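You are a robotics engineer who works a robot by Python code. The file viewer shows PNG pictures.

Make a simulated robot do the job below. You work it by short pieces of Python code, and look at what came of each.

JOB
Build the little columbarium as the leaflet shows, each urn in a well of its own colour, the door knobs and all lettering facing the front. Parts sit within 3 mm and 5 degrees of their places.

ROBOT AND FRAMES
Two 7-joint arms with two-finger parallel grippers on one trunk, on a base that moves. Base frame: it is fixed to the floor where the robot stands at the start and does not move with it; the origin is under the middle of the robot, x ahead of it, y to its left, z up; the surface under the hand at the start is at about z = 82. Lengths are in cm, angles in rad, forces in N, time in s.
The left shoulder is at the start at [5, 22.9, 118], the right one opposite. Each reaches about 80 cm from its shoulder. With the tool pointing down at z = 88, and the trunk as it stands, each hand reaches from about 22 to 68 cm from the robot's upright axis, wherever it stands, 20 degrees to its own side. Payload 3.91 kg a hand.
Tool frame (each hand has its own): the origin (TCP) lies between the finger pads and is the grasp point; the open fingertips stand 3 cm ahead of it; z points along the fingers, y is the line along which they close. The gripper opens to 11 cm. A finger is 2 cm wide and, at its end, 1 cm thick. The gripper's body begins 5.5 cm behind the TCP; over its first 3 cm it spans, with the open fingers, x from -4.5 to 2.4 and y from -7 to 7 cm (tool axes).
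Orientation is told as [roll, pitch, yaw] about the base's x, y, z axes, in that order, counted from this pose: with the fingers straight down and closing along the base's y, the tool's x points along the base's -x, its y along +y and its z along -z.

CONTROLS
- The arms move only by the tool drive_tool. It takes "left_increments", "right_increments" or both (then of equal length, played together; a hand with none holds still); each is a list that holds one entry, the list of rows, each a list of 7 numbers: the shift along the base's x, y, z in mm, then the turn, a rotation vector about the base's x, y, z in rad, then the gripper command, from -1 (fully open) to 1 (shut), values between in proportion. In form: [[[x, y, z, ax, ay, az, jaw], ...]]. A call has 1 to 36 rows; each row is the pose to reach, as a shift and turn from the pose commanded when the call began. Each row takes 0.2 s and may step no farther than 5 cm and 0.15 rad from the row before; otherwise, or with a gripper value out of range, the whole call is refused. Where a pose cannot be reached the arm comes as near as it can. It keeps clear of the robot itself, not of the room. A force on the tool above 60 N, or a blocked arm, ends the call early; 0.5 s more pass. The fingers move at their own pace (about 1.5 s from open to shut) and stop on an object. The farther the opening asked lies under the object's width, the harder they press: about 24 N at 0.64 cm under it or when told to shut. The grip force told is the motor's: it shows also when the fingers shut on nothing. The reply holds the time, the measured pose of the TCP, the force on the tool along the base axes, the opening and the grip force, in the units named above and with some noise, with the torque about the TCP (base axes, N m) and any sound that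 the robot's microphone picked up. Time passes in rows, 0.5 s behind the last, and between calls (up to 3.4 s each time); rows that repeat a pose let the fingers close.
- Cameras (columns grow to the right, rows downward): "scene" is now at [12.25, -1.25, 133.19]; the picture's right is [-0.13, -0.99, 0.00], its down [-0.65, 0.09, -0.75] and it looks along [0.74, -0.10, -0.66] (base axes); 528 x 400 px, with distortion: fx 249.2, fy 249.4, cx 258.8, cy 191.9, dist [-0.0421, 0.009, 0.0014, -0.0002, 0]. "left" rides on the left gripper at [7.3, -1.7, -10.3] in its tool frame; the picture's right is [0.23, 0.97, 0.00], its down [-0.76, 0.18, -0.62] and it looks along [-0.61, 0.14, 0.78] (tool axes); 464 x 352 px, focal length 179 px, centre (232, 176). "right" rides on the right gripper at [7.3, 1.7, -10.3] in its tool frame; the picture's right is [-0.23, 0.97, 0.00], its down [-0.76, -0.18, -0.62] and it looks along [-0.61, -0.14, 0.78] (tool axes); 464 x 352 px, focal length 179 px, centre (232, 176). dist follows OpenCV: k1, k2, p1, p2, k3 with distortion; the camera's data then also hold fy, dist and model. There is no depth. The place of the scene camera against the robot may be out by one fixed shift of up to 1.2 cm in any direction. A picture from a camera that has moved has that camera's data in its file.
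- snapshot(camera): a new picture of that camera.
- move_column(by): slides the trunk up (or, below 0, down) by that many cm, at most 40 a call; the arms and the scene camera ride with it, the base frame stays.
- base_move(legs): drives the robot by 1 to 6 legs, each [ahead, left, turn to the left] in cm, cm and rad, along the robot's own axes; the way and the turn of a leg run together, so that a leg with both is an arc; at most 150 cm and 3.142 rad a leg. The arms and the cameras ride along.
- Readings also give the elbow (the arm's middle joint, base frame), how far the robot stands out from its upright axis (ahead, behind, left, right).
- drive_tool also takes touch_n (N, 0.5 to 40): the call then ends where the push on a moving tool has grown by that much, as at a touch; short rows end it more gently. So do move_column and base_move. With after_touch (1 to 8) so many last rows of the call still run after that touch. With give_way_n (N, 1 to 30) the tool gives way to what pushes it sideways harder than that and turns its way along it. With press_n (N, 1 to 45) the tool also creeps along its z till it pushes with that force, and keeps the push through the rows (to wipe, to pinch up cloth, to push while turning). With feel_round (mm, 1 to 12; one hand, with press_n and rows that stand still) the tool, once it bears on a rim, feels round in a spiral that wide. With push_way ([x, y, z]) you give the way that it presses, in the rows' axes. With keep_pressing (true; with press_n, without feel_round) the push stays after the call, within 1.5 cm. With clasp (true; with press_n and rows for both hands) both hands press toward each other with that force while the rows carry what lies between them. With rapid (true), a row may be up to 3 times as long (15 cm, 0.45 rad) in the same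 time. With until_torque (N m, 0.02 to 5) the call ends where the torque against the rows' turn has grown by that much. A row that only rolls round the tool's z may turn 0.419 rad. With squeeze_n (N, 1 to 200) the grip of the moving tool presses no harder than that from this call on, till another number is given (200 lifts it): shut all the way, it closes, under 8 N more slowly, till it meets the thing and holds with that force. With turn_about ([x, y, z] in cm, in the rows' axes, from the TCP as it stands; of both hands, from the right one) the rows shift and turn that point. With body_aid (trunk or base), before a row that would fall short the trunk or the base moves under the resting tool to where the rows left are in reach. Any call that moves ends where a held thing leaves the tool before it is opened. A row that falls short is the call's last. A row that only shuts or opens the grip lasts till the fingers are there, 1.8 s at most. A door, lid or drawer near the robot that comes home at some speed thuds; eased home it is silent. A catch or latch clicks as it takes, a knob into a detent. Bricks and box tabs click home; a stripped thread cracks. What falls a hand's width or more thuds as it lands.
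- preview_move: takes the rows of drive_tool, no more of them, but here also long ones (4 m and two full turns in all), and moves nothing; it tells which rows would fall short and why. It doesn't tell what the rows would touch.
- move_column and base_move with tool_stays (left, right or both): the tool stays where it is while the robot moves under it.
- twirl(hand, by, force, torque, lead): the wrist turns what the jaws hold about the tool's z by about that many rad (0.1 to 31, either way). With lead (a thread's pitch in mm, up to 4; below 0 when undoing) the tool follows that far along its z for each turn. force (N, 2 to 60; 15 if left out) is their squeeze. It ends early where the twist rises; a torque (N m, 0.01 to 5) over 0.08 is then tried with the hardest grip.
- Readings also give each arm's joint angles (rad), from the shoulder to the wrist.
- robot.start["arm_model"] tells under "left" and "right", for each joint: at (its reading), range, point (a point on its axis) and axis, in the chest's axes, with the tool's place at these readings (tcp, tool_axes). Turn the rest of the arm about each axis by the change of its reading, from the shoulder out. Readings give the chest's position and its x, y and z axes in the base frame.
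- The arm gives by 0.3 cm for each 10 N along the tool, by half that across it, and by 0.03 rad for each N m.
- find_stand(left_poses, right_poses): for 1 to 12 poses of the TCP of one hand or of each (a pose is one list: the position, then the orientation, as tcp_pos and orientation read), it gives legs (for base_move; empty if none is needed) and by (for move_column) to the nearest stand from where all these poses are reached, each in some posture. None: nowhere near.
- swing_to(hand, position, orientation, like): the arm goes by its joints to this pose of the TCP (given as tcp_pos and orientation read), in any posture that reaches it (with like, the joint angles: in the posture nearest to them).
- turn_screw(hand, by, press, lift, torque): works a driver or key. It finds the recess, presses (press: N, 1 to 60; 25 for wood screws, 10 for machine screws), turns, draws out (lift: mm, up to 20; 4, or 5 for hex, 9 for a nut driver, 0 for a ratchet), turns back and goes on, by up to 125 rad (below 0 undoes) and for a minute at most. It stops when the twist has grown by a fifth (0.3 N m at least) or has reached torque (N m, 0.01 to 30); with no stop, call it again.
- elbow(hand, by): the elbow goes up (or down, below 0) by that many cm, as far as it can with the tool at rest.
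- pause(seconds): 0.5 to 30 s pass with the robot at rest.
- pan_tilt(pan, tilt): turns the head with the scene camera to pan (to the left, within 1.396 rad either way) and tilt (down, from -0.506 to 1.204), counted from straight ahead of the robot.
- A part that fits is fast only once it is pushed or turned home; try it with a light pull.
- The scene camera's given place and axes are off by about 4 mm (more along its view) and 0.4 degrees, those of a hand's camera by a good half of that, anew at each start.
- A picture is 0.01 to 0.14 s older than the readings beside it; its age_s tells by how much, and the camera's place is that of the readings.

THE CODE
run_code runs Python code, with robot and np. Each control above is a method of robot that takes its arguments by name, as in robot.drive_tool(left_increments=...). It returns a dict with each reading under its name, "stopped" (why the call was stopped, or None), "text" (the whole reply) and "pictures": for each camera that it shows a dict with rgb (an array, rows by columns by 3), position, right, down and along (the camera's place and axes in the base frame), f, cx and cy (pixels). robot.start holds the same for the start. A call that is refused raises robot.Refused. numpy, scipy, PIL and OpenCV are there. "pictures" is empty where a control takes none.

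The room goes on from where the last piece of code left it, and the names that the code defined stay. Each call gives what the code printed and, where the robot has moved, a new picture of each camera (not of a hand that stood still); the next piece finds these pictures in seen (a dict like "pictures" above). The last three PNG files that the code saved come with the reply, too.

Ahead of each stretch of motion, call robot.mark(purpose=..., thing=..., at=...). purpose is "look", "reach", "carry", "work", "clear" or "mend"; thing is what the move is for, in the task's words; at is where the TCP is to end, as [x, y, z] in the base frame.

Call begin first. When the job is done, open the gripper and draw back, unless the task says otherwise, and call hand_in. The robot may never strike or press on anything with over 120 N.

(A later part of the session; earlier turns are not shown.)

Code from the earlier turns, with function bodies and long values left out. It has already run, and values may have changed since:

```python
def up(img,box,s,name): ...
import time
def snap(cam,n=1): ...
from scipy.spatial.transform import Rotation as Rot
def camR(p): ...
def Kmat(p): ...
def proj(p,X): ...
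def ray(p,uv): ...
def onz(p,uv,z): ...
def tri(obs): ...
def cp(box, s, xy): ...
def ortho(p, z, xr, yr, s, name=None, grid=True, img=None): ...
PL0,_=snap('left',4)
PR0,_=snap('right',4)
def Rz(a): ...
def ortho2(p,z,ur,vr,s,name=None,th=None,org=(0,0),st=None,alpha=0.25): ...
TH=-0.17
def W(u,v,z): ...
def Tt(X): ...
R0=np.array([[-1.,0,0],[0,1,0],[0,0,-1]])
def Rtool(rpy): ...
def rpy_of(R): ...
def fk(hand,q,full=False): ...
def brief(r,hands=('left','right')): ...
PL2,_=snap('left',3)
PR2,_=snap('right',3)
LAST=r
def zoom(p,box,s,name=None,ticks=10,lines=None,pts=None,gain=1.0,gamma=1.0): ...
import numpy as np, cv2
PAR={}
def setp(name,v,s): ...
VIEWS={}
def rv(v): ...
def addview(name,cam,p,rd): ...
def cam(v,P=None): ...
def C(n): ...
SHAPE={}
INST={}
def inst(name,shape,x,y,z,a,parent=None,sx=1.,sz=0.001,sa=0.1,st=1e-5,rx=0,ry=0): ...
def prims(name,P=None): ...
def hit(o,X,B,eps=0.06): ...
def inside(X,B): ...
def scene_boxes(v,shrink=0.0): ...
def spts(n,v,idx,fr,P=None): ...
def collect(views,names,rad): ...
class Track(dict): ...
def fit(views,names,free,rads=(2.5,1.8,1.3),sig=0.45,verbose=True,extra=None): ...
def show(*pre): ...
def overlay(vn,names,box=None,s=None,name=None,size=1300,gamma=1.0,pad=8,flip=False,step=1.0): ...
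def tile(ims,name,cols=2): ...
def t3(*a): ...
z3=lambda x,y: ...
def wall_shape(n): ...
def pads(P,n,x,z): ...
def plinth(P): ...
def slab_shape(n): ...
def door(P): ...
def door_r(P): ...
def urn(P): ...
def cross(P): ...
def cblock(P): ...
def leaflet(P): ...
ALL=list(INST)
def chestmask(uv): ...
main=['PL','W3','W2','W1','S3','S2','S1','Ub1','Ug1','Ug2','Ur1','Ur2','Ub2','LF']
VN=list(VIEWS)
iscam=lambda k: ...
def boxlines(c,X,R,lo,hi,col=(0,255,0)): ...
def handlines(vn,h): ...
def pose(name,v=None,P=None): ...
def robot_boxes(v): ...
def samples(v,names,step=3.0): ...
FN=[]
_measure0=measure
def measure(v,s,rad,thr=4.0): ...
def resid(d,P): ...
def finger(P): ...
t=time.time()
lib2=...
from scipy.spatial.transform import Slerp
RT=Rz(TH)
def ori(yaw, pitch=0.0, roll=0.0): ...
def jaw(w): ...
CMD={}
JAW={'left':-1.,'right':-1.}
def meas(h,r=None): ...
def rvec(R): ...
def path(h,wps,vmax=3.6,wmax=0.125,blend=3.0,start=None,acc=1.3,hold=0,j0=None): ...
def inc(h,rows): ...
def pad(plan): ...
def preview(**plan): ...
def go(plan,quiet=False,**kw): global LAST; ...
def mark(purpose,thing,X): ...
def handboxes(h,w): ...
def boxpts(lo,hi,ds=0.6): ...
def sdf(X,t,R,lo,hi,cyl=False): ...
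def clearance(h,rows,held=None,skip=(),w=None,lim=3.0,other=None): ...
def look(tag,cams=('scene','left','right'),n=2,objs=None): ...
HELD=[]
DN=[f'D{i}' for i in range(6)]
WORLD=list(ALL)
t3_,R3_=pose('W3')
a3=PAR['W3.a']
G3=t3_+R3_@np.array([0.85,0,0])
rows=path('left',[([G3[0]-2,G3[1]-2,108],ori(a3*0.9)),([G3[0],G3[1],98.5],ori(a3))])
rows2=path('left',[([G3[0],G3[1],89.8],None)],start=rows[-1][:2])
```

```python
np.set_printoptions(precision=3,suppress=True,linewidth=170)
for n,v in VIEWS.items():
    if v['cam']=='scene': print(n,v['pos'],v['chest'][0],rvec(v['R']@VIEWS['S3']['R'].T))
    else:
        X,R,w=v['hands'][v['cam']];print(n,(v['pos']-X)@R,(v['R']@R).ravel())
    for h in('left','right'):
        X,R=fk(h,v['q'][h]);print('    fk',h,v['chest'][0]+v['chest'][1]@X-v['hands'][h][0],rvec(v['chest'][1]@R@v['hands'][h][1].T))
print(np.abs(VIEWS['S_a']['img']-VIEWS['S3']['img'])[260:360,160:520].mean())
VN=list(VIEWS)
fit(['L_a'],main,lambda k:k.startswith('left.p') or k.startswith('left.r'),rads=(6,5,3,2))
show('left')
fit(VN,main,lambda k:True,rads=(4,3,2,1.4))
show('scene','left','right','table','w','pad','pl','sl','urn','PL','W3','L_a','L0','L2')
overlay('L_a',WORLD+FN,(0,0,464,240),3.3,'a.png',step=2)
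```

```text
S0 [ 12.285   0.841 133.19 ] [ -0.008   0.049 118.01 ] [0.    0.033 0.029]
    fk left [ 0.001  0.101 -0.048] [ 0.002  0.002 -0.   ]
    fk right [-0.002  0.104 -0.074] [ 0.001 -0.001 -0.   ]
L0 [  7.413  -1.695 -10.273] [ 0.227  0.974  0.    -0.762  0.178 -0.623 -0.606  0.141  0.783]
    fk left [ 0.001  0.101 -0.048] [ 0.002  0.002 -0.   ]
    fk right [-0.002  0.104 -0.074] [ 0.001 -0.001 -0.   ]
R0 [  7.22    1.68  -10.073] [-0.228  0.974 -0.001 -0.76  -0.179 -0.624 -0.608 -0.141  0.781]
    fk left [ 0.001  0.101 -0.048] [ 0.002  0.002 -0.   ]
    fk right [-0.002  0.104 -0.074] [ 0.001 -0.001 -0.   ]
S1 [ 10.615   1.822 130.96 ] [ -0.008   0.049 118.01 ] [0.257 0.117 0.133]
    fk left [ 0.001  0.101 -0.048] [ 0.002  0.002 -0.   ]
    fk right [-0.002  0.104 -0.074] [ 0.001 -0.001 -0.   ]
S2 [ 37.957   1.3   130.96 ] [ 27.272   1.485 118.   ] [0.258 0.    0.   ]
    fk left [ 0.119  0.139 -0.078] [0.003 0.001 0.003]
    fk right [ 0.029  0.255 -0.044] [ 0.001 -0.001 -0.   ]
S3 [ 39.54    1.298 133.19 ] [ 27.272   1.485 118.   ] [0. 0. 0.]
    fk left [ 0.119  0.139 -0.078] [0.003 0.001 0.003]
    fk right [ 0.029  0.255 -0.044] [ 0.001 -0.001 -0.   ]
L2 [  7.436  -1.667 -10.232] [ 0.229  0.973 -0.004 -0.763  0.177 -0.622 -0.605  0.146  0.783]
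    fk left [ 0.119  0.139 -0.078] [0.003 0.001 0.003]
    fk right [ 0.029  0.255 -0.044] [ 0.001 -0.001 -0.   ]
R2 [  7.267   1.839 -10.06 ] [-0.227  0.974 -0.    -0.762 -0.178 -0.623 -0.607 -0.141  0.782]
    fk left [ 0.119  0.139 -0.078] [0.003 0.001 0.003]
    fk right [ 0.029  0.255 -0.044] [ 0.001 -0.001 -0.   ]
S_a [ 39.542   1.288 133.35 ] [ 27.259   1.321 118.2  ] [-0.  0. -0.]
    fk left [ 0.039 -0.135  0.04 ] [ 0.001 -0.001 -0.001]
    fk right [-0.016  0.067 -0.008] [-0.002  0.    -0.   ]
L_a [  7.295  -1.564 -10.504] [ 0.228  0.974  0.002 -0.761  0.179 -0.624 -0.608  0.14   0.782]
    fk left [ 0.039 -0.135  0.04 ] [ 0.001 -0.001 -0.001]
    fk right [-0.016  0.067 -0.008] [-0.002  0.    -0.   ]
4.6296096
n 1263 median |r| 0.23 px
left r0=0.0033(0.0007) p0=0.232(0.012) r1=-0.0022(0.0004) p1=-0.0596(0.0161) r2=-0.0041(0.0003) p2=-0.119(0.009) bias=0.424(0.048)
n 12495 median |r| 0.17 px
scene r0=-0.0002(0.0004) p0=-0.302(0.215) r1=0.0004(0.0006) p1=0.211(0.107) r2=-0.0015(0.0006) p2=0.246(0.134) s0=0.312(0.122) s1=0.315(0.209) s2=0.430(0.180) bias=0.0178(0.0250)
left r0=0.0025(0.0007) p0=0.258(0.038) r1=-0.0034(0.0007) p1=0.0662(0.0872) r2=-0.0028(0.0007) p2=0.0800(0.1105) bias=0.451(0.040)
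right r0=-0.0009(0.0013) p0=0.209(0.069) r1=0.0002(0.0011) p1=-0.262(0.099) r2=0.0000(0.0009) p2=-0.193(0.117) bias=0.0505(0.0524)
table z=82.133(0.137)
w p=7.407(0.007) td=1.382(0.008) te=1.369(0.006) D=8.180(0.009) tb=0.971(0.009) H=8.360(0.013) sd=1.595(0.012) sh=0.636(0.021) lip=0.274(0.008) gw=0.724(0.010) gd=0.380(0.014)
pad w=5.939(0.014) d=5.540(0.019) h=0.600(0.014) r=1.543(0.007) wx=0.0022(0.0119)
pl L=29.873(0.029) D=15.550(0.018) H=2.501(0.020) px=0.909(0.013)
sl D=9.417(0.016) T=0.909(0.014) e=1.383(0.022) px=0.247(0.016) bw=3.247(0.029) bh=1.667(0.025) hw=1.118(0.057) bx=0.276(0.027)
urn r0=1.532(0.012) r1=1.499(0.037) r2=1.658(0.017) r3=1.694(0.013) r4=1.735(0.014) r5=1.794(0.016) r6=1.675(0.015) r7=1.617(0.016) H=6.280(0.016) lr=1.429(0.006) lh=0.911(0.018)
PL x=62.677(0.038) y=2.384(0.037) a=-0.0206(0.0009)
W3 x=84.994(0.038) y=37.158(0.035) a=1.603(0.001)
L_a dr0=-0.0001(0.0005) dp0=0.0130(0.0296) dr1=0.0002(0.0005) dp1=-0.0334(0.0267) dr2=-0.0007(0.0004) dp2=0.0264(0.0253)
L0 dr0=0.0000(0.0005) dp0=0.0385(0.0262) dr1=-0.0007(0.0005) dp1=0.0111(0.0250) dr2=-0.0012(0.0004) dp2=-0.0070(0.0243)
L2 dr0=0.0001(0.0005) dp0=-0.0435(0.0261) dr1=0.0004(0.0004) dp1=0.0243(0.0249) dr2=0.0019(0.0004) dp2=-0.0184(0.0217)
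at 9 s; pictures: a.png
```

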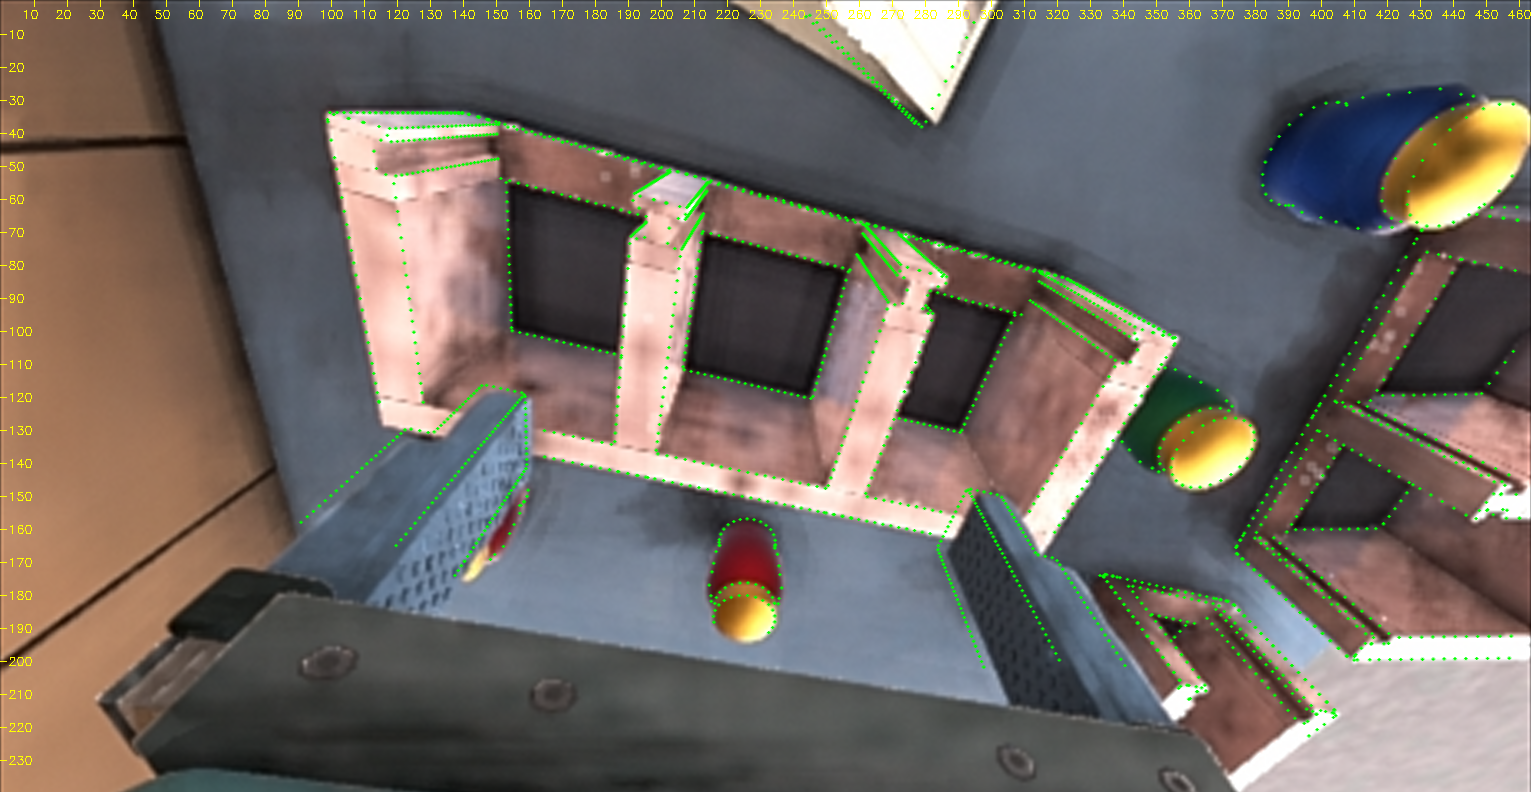

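```python
MAZ=np.arctan2(0.2277,0.9737);MT=np.arccos(0.7822)
def mount(h):
    s=1 if h=='left' else -1;a=MAZ*s
    right=np.array([np.sin(a),np.cos(a),0]);rad=np.array([np.cos(a),-np.sin(a),0]);along=-rad*np.sin(MT)+np.array([0,0,np.cos(MT)])
    return rad*7.5+[0,0,-10.28],np.array([right,np.cross(along,right),along])
def hand_from_cam(h,p):
    m,Rm=mount(h);Rc=camR(p)@RT;u,_,vt=np.linalg.svd(Rc);Rc=u@vt;R=Rc.T@Rm
    return Tt(p['position'])-R@m,R
print(mount('left'))
def exact(h): return hand_from_cam(h,robot.snapshot(camera=h)['pictures'][h])
def sethands(vs,H):
    for n in vs:
        for h in H: VIEWS[n]['hands'][h]=(*H[h],VIEWS[n]['hands'][h][2])
H0={'left':hand_from_cam('left',PL0),'right':hand_from_cam('right',PR0)};H2={'left':hand_from_cam('left',PL2),'right':hand_from_cam('right',PR2)};Ha={h:exact(h) for h in('left','right')}
for H,n in((H0,'S0'),(H2,'S2'),(Ha,'S_a')):
    for h in H: print(n,h,H[h][0],rpy_of(H[h][1]),'reading-',VIEWS[n]['hands'][h][0]-H[h][0],rvec(VIEWS[n]['hands'][h][1]@H[h][1].T))
print('left start in base',RT@H0['left'][0],rpy_of(RT@H0['left'][1]),RT@H0['right'][0],rpy_of(RT@H0['right'][1]))
old={h:VIEWS['S2']['hands'][h] for h in H2}
sethands(['S0','S1','L0','R0'],H0);sethands(['S2','S3','L2','R2'],H2);sethands(['S_a','L_a'],Ha)
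print('cmd left',CMD['left'][0],rpy_of(CMD['left'][1]),'; corrected by start reading error',CMD['left'][0]-(old['left'][0]-H2['left'][0]))
fit(VN,main+FN,lambda k:True,rads=(3,2,1.4))
show('scene','left','right','table','fg','w','pad','pl','sl','urn','PL','W3','L_a','L0','L2','R0','R2','S0','S3','S_a')
overlay('L_a',WORLD+FN,(0,0,464,240),3.3,'a.png',step=2)
```

```text
(array([  7.303,  -1.708, -10.28 ]), array([[ 0.228,  0.974,  0.   ],
       [-0.762,  0.178, -0.623],
       [-0.607,  0.142,  0.782]]))
S0 left [ 44.91   18.225 115.669] [-0.001 -0.001  0.171] reading- [0.113 0.015 0.011] [ 0.    -0.     0.001]
S0 right [ 44.585 -20.796 110.716] [ 0.001 -0.001  0.17 ] reading- [-0.106  0.001  0.194] [-0.001  0.002 -0.   ]
S2 left [ 74.551  11.517 115.645] [ 0.002 -0.    -0.007] reading- [ 0.153 -0.094  0.055] [-0.004 -0.002 -0.001]
S2 right [ 67.42  -26.879 110.649] [ 0.     0.    -0.006] reading- [-0.037 -0.141  0.221] [-0.    -0.    -0.001]
S_a left [85.017 37.948 98.559] [-0.002  0.004  1.601] reading- [ 0.123 -0.017 -0.229] [-0.001  0.002 -0.   ]
S_a right [ 67.441 -26.875 110.66 ] [ 0.001 -0.    -0.006] reading- [-0.057 -0.154  0.2  ] [-0.001  0.    -0.001]
left start in base [ 47.346  10.364 115.669] [-0.001 -0.001  0.001] [ 40.424 -28.039 110.716] [ 0.001 -0.001  0.   ]
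cmd left [85.079 37.827 98.5  ] [0.    0.    1.602] ; corrected by start reading error [84.926 37.92  98.445]
n 13781 median |r| 0.18 px
scene r0=-0.0003(0.0004) p0=-0.433(0.196) r1=0.0016(0.0003) p1=0.132(0.102) r2=-0.0003(0.0003) p2=0.149(0.118) s0=0.492(0.108) s1=0.153(0.196) s2=0.315(0.124) bias=0.0248(0.0240)
left r0=0.0047(0.0005) p0=0.136(0.018) r1=-0.0058(0.0004) p1=0.0785(0.0345) r2=-0.0019(0.0004) p2=0.0868(0.0418) bias=0.464(0.037)
right r0=-0.0016(0.0007) p0=0.172(0.022) r1=-0.0027(0.0006) p1=-0.0686(0.0380) r2=0.0007(0.0005) p2=-0.0842(0.0446) bias=0.0749(0.0509)
table z=82.203(0.050)
fg a0=0.0743(0.0040) a1=0.976(0.008) b0=0.981(0.005) zt=3.013(0.047) zs=0.228(0.050) c0=0.200(0.300) c1=1.429(0.007) b1=0.983(0.004)
w p=7.401(0.004) td=1.380(0.008) te=1.367(0.006) D=8.168(0.007) tb=0.969(0.008) H=8.342(0.012) sd=1.593(0.011) sh=0.636(0.020) lip=0.272(0.008) gw=0.721(0.010) gd=0.383(0.014)
pad w=5.931(0.014) d=5.523(0.018) h=0.581(0.014) r=1.543(0.006) wx=-0.0049(0.0117)
pl L=29.822(0.020) D=15.526(0.014) H=2.516(0.019) px=0.931(0.012)
sl D=9.398(0.015) T=0.911(0.014) e=1.380(0.019) px=0.268(0.016) bw=3.240(0.029) bh=1.673(0.025) hw=1.120(0.056) bx=0.271(0.027)
urn r0=1.534(0.012) r1=1.496(0.036) r2=1.664(0.018) r3=1.693(0.013) r4=1.733(0.014) r5=1.790(0.016) r6=1.671(0.016) r7=1.600(0.018) H=6.267(0.015) lr=1.429(0.006) lh=0.907(0.018)
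PL x=62.800(0.012) y=2.429(0.009) a=-0.0191(0.0006)
W3 x=85.069(0.007) y=37.224(0.009) a=1.605(0.000)
L_a dr0=-0.0010(0.0005) dp0=0.0019(0.0182) dr1=0.0002(0.0005) dp1=-0.0113(0.0190) dr2=-0.0004(0.0004) dp2=0.0167(0.0190)
L0 dr0=0.0002(0.0004) dp0=-0.0011(0.0181) dr1=-0.0009(0.0004) dp1=0.0035(0.0193) dr2=-0.0011(0.0004) dp2=0.0024(0.0195)
L2 dr0=0.0009(0.0004) dp0=0.0034(0.0180) dr1=0.0005(0.0004) dp1=0.0103(0.0187) dr2=0.0014(0.0004) dp2=-0.0182(0.0187)
R0 dr0=-0.0005(0.0005) dp0=0.0132(0.0218) dr1=0.0004(0.0005) dp1=-0.0089(0.0229) dr2=0.0002(0.0005) dp2=0.0026(0.0233)
R2 dr0=0.0005(0.0005) dp0=-0.0079(0.0218) dr1=-0.0005(0.0005) dp1=0.0067(0.0229) dr2=-0.0002(0.0005) dp2=-0.0036(0.0233)
S0 dr0=0.0003(0.0004) dp0=0.0624(0.0210) dr1=-0.0008(0.0003) dp1=-0.0171(0.0244) dr2=-0.0004(0.0003) dp2=0.0281(0.0228)
S3 dr0=-0.0001(0.0004) dp0=-0.0491(0.0183) dr1=0.0003(0.0003) dp1=0.0267(0.0220) dr2=-0.0003(0.0003) dp2=0.0034(0.0190) x=87.013(0.030) y=-33.435(0.023) z=3.180(0.029) a=-0.0002(0.0012)
S_a dr0=0.0001(0.0004) dp0=-0.0432(0.0198) dr1=0.0005(0.0003) dp1=0.0125(0.0223) dr2=-0.0002(0.0003) dp2=0.0071(0.0190)
at 9 s; pictures: a.png
```

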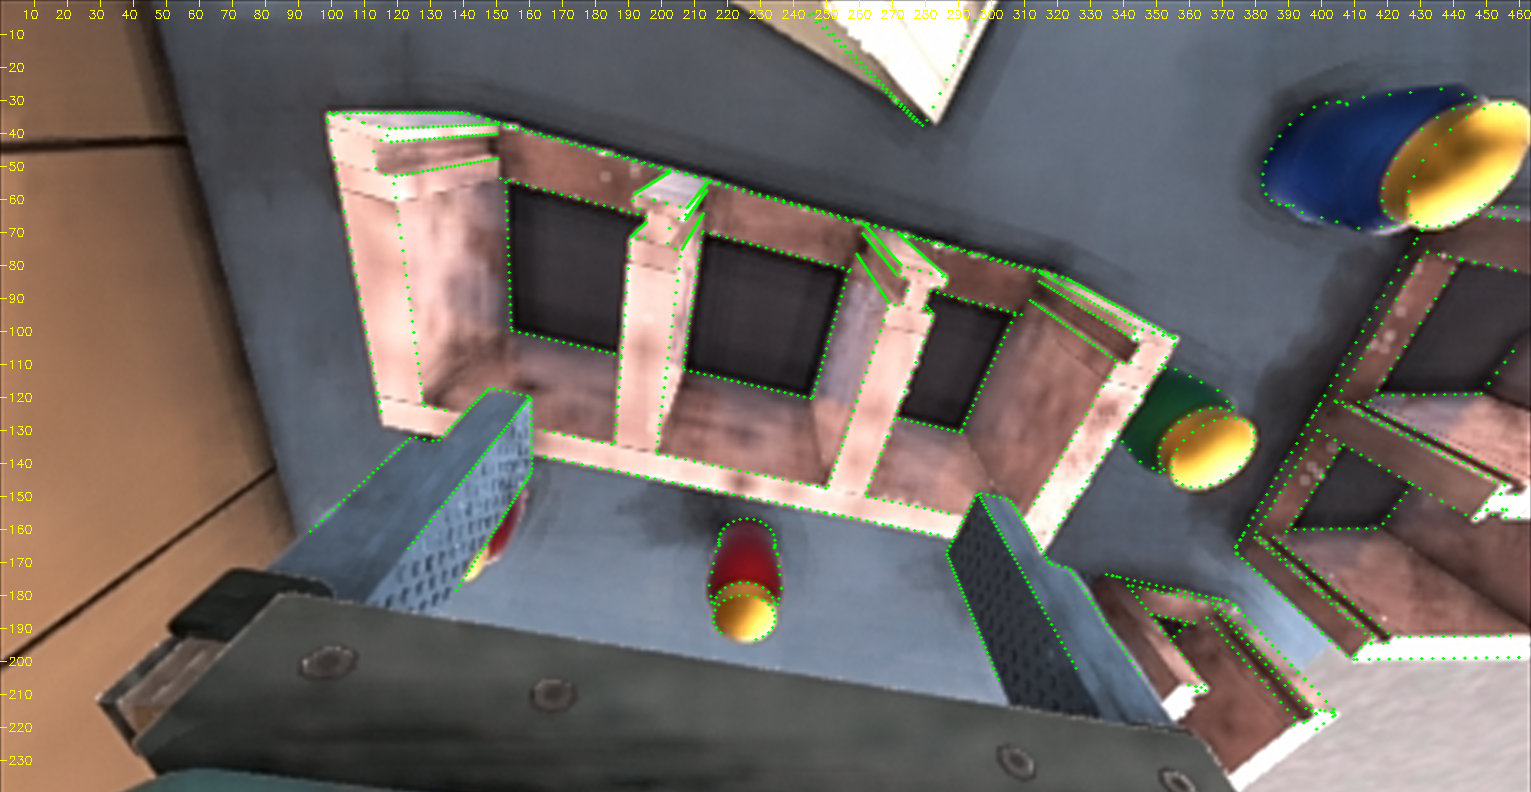

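```python
def meas(h,r=None): return exact(h)
def go(plan,quiet=False,sync=True,**kw):
    global LAST
    plan=pad(plan);r=robot.drive_tool(**{h+'_increments':inc(h,rows) for h,rows in plan.items()},**kw);LAST=r
    for h,rows in plan.items():
        X,R=exact(h);JAW[h]=rows[-1][2]
        CMD[h]=(X,R) if (sync or r['stopped']) else rows[-1][:2]
        if not quiet: print(h,'rows',len(rows),'at',X,'rpy',rpy_of(R),'err pos',np.round(X-rows[-1][0],3).tolist(),'rot',np.round(rvec(R@rows[-1][1].T),4).tolist())
    if not quiet: brief(r,list(plan))
    return r
def brief(r,hands=('left','right')):
    s='  t=%.1f stopped=%s chest z=%.1f'%(r['time_s'],r['stopped'],r['chest position'][2])
    for h in hands:
        s+='\n  %s F=%s M=%s w=%.2f gf=%.1f q=%s elbow=%s'%(h,np.round(Tt(r[h+'_contact_force']),1),np.round(Tt(r[h+'_torque']),2),r[h+'_grip_width'],r[h+'_grip_force'],np.round(r[h+'_joint angles'],2).tolist(),np.round(Tt(r[h+'_elbow']),0))
    extra=[l for l in r['text'].split('\n') if not any(l.startswith(k) for k in ('time_s','left_','right_','trunk travel','robot x','stands out','chest','head pan'))]
    if extra: s+='\n  '+' | '.join(extra)
    print(s)
def look(tag,cams=('scene','left','right'),n=2,objs=None):
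    out=[];H={h:exact(h) for h in('left','right')}
    for c in cams:
        p,_=snap(c,n);nm=c[0].upper()+'_'+tag;v=addview(nm,c,p,LAST);v['objs']={k:1.0 for k in (objs or WORLD+HELD)+FN};out.append(nm)
        if c=='scene': v['mask']=lambda uv:(uv[:,1]>358)&(np.abs(uv[:,0]-280)<60)
    sethands(out,H)
    return out
for h in('left','right'): CMD[h]=exact(h)
def handboxes(h,w):
    B=[]
    for s in(-1,1):
        a,b=sorted([s*w/2,s*(w/2+1.0)]);B.append(('tip',(-1,a,0.35),(1,b,3.02)))
        a,b=sorted([s*w/2,s*(w/2+1.48)]);B.append(('finger',(-1,a,-5.5),(1,b,0.35)))
    cy=-2 if h=='left' else 2
    return B+[('body',(-4.5,-7,-9.5),(2.4,7,-5.5)),('wrist',(-4.5,-4.5,-24),(4.5,4.5,-9.5)),('cam',(2.4,cy-2.0,-14.0),(10.0,cy+2.0,-9.2))]
v=VIEWS['S_a'];X,R,w=v['hands']['left'];L=[]
for k,lo,hi in handboxes('left',11)[-3:]: L+=boxlines(C('S_a'),X,R,lo,hi)
zoom(C('S_a'),(45,85,155,215),9,'b.png',lines=L)
zoom(C('L_a'),(90,20,300,125),7.5,'a.png')
t3_,R3_=pose('W3');a3=PAR['W3.a'];G3=t3_+R3_@np.array([0.9,0,0])
rows=path('left',[([G3[0],G3[1],90.0],ori(a3),10.4)],vmax=2.2);clearance('left',rows)
```

```text
clearance left 6 rows: [(('tip', 'W3'), (0.81, 5)), (('finger', 'W3'), (0.81, 5)), (('cam', 'LF'), (1.14, 5))]
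at 9 s; pictures: b.png, a.png
```

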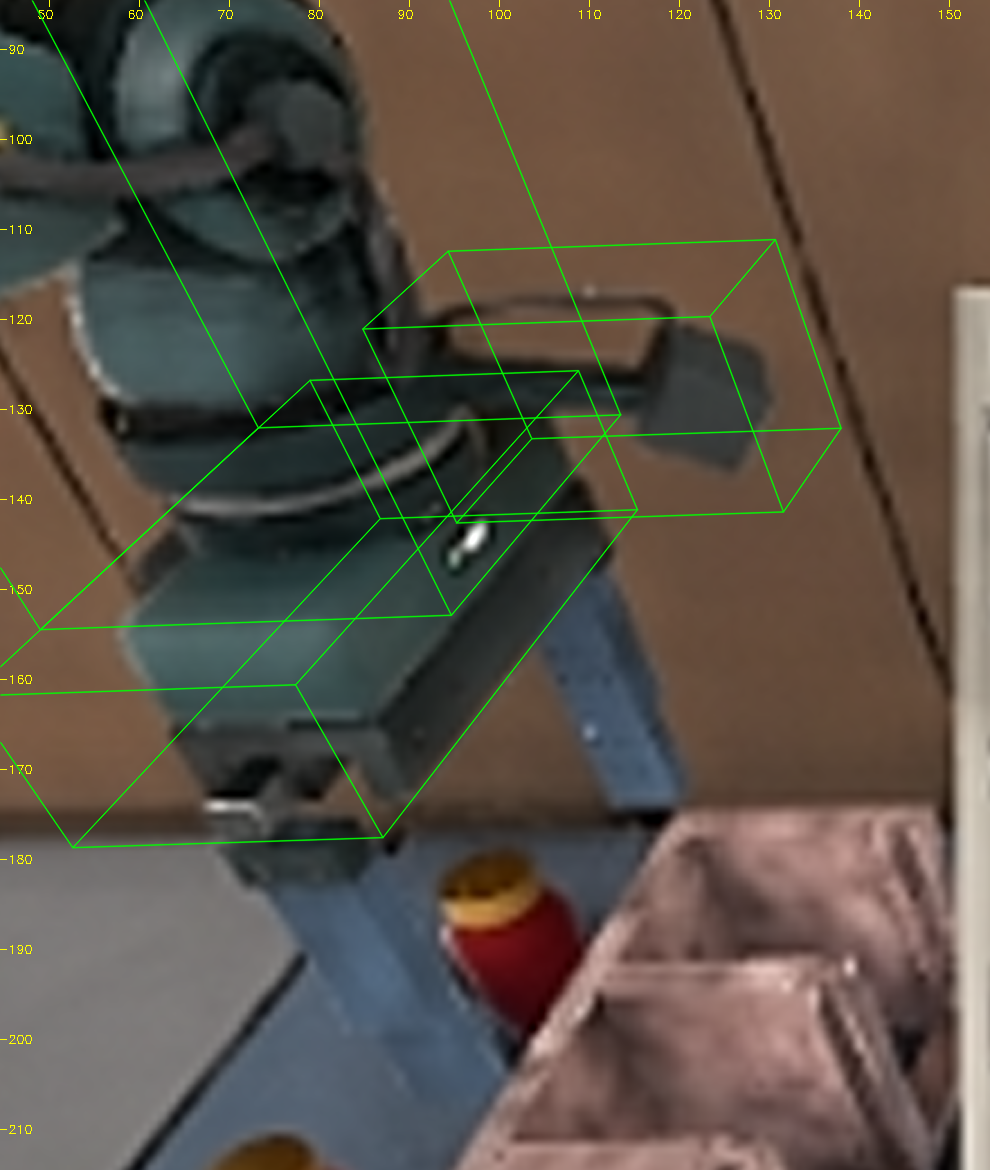

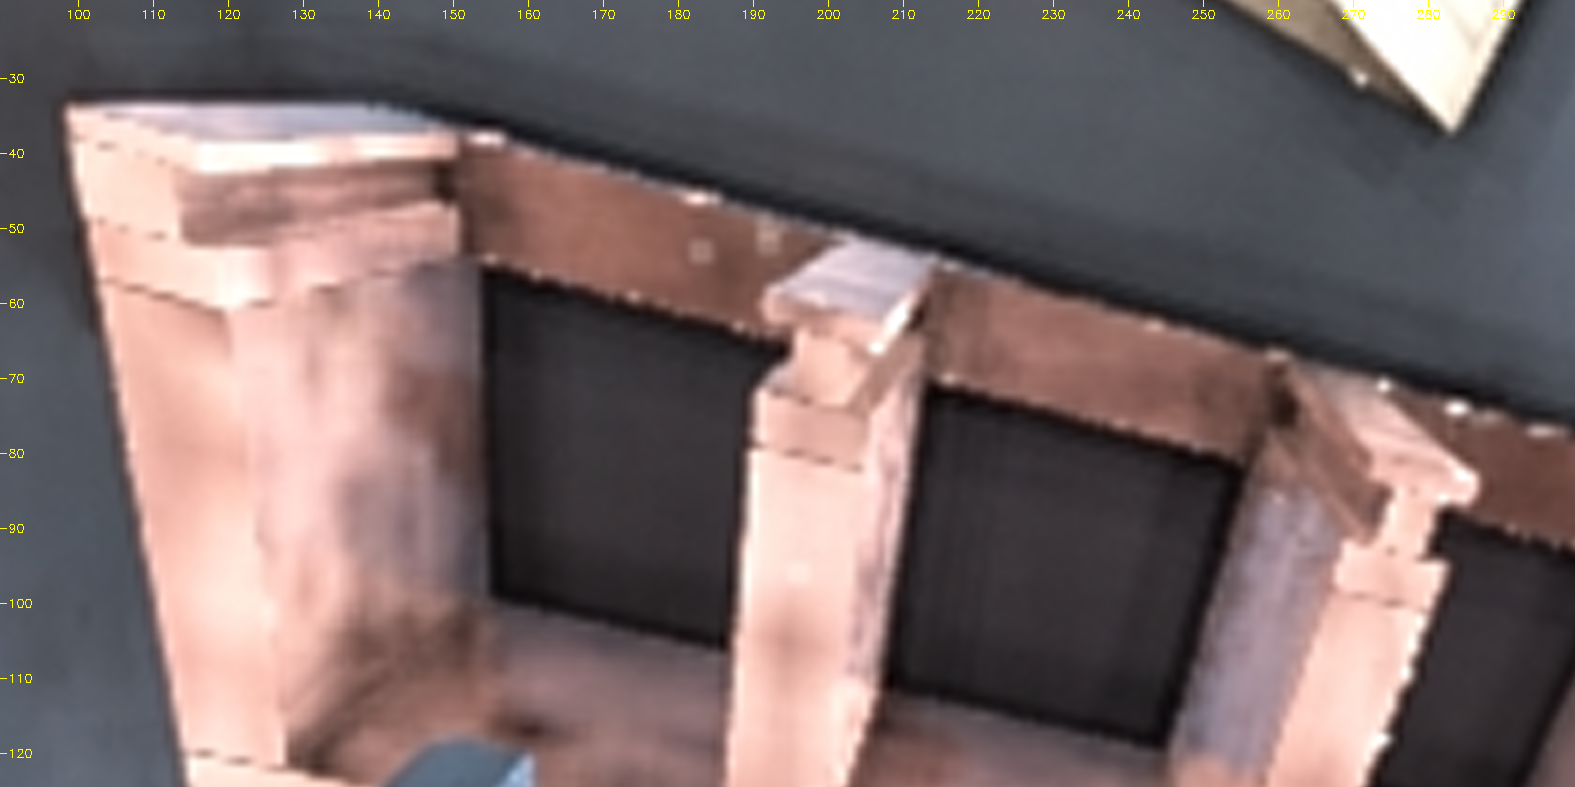

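```python
def grip(rows,w=0.0,n=1): return rows+[(rows[-1][0],rows[-1][1],jaw(w))]*n
mark('reach','three-niche wall',rows[-1][0])
go({'left':grip(rows,0,2)})
look('b',('left',))
fit(['L_b'],['W3'],lambda k:k.startswith('W3.'),rads=(3,2,1.4));show('W3')
overlay('L_b',WORLD+FN,(0,0,464,240),3.3,'a.png',step=2)
```

```text
left rows 8 at [84.886 37.994 89.981] rpy [ 0.001 -0.003  1.604] err pos [-0.152, -0.13, -0.019] rot [0.0025, 0.0014, -0.0008]
  t=10.9 stopped=None chest z=118.2
  left F=[ 1.1 -0.4  0.1] M=[-0.02 -0.02 -0.02] w=8.80 gf=24.0 q=[1.66, 0.7, -2.14, 1.01, -1.23, 1.19, -1.3] elbow=[ 57.  43. 119.]
  left joints allow a turn about the tool's z of: [1.745, -4.363]
n 812 median |r| 0.48 px
W3 x=84.922(0.003) y=37.138(0.003) a=1.599(0.000)
at 11 s; pictures: scene, left, a.png
```

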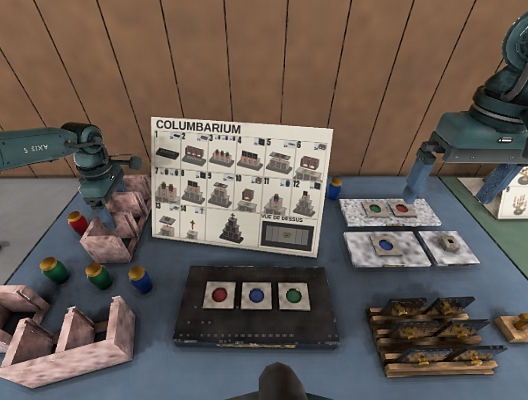

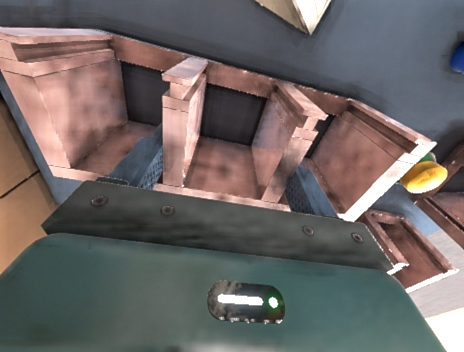

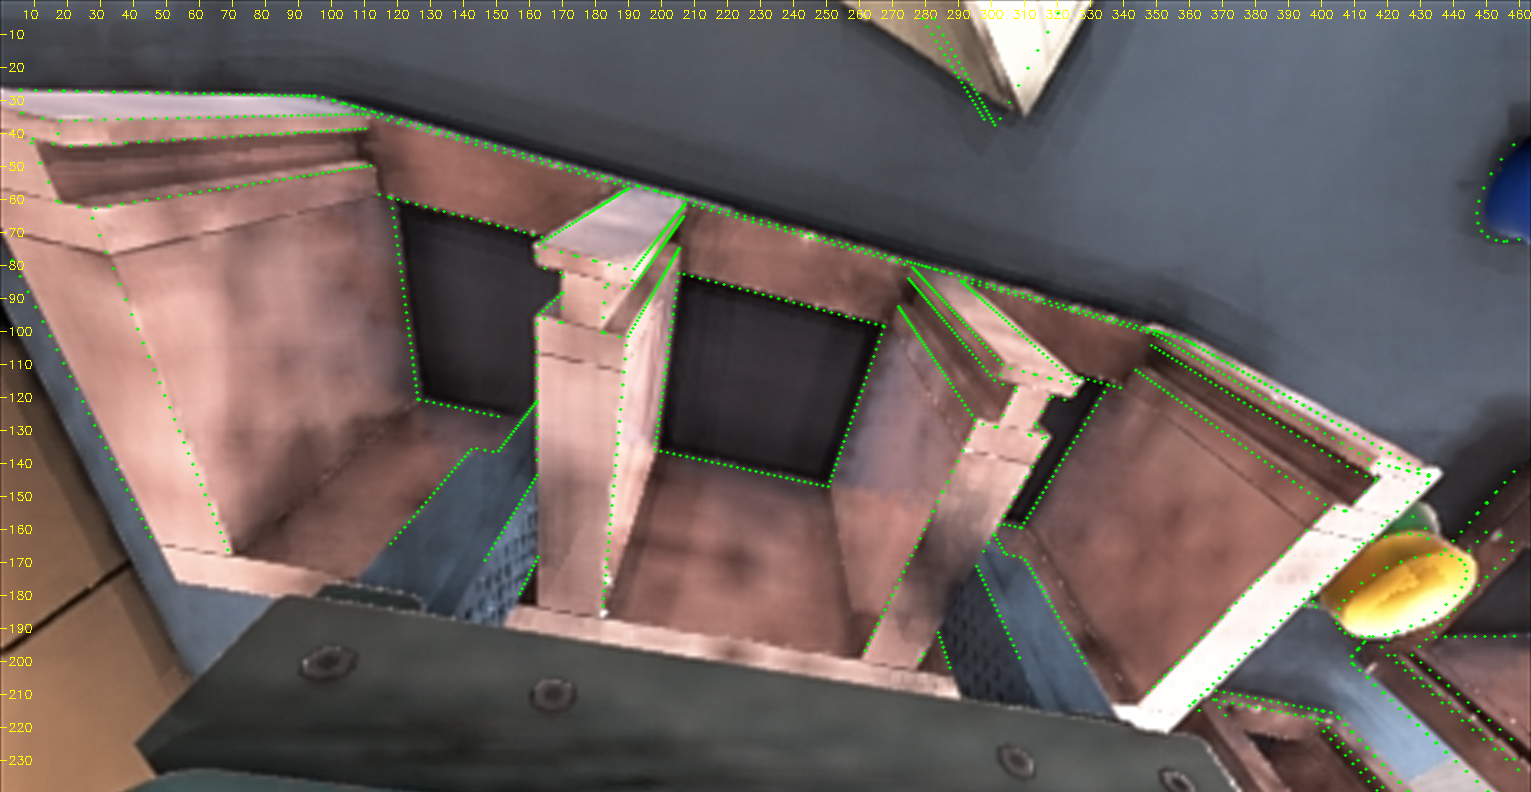

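```python
def attach(name,new,h,views=(),sz=0.3,st=0.02,sa=0.02,sx=0.3,shape=None):
    X,R=exact(h);Rh=R@R0;t,Ro=pose(name);tl=Rh.T@(t-X);Rl=Rh.T@Ro
    a=np.arctan2(Rl[1,0],Rl[0,0]);r=rvec(Rz(-a)@Rl)
    inst(new,shape or INST[name]['shape'],*tl,a+r[2],parent=h,sx=sx,sz=sz,sa=sa,st=st,rx=r[0],ry=r[1])
    WORLD.remove(name);HELD.append(new)
    for vn in views: VIEWS[vn]['objs'].pop(name,None);VIEWS[vn]['objs'][new]=1.0
def only(*pre): return lambda k:k.split('.')[0] in pre
attach('W3','W3h','left',['L_b'])
PAR['W3.x'],PAR['W3.y'],PAR['W3.a']=85.069,37.224,1.605
fit(['L_b'],['W3h'],only('W3h'),rads=(3,2,1.4));show('W3h')
fit(['L_b','L_a','S3','S2','L2'],['W3h','W3','W2','W1'],lambda k:only('W3h','W3','W2','W1','w')(k) or k=='left.bias',rads=(2,1.4));show('W3h','w','left','W3')
overlay('L_b',['W3h'],(0,0,464,240),3.3,'a.png',step=2)
def hand_for(held,t,R):
    # hand pose that puts the held part at (t,R)
    tl,Rl=pose(held,dict(hands={INST[held]['parent']:(np.zeros(3),R0,0)}))
    Rh=R@Rl.T;return t-Rh@tl,Rh@R0
def wall_target(base,px,zb):
    t,R=pose(base);off=(PAR['w.sd']-PAR['w.tb'])/2
    return t+R@np.array([px-off,0,zb]),R
tW,RW=wall_target('PL',PAR['pl.px'],PAR['pl.H']);XH,RH=hand_for('W3h',tW,RW);print(tW,XH,rpy_of(RH))
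X0,Rs=CMD['left']
rows=path('left',[(X0+[-0.5,0,11],None),([73,35,X0[2]+12.5],ori(1.35)),([65,14,X0[2]+12],ori(0.3)),(XH+[0,0,7],RH),(XH+[0,0,2.0],RH)],vmax=3.2,wmax=0.12,blend=3.5,acc=1.0)
clearance('left',rows,'W3h',w=8.8);preview(left=rows)
```

```text
n 823 median |r| 0.20 px
W3h x=-0.937(0.003) y=0.0217(0.0028) z=-7.785(0.004) a=0.0001(0.0002) rx=0.0039(0.0005) ry=0.0034(0.0006)
n 3825 median |r| 0.17 px
W3h x=-0.940(0.005) y=0.0230(0.0029) z=-7.796(0.007) a=0.0002(0.0002) rx=0.0043(0.0005) ry=0.0028(0.0006)
w p=7.389(0.004) td=1.365(0.005) te=1.371(0.005) D=8.158(0.007) tb=0.968(0.010) H=8.361(0.006) sd=1.589(0.008) sh=0.626(0.014) lip=0.269(0.004) gw=0.729(0.005) gd=0.385(0.007)
left r0=0.0047(0.0005) p0=0.136(0.018) r1=-0.0058(0.0004) p1=0.0785(0.0345) r2=-0.0019(0.0004) p2=0.0868(0.0418) bias=0.529(0.047)
W3 x=85.068(0.004) y=37.221(0.004) a=1.605(0.000)
[63.42   2.417 84.719] [64.338  2.41  92.517] [-0.004 -0.003 -0.019]
clearance left 25 rows: [(('held', 'table'), (0.39, 0)), (('held', 'LF'), (1.06, 7)), (('held', 'PL'), (1.42, 24)), (('cam', 'LF'), (1.47, 0))]
preview: every row is in reach
at 11 s; pictures: scene, a.png
```

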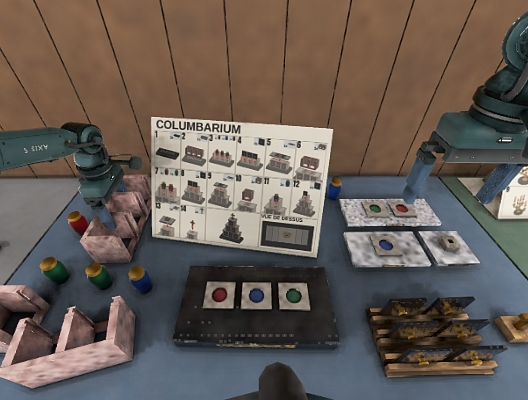

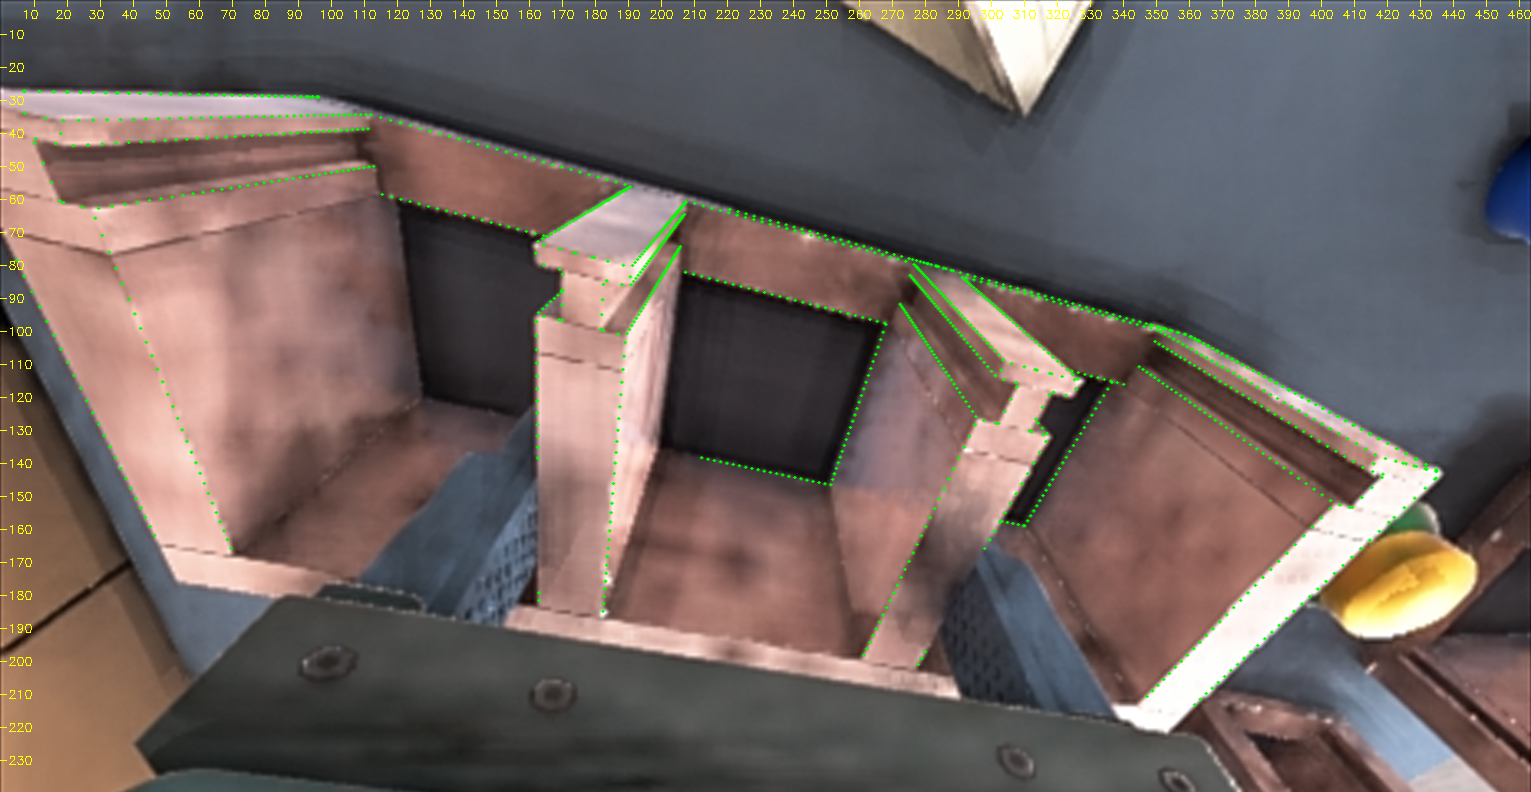

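```python
rows=path('left',[(X0+[-0.8,0.3,11],None),([71,37,X0[2]+12.5],ori(1.55)),([64.5,13,X0[2]+12],ori(0.25)),(XH+[0,0,7],RH),(XH+[0,0,1.5],RH)],vmax=3.2,wmax=0.12,blend=3.5,acc=1.0)
clearance('left',rows,'W3h',w=8.8)
mark('carry','three-niche wall',XH)
go({'left':rows})
look('c')
overlay('L_c',WORLD+HELD,(0,0,464,240),3.3,'a.png',step=2)
overlay('S_c',WORLD+HELD,(160,200,360,360),7,'b.png',step=2)
```

```text
clearance left 27 rows: [(('held', 'table'), (0.4, 0)), (('held', 'PL'), (0.92, 26)), (('cam', 'LF'), (1.5, 0))]
left rows 27 at [64.305  2.497 94.004] rpy [-0.001 -0.002 -0.011] err pos [-0.033, 0.088, -0.013] rot [0.003, 0.0006, 0.0087]
  t=17.4 stopped=None chest z=117.9
  left F=[  0.5  -0.5 -14.7] M=[0. 0. 0.] w=8.79 gf=24.2 q=[1.78, 0.27, -1.96, 1.89, -1.47, 1.2, -1.59] elbow=[ 63.  30. 124.]
  left joints allow a turn about the tool's z of: [1.396, -5.061]
at 17 s; pictures: scene, left, a.png, b.png
```

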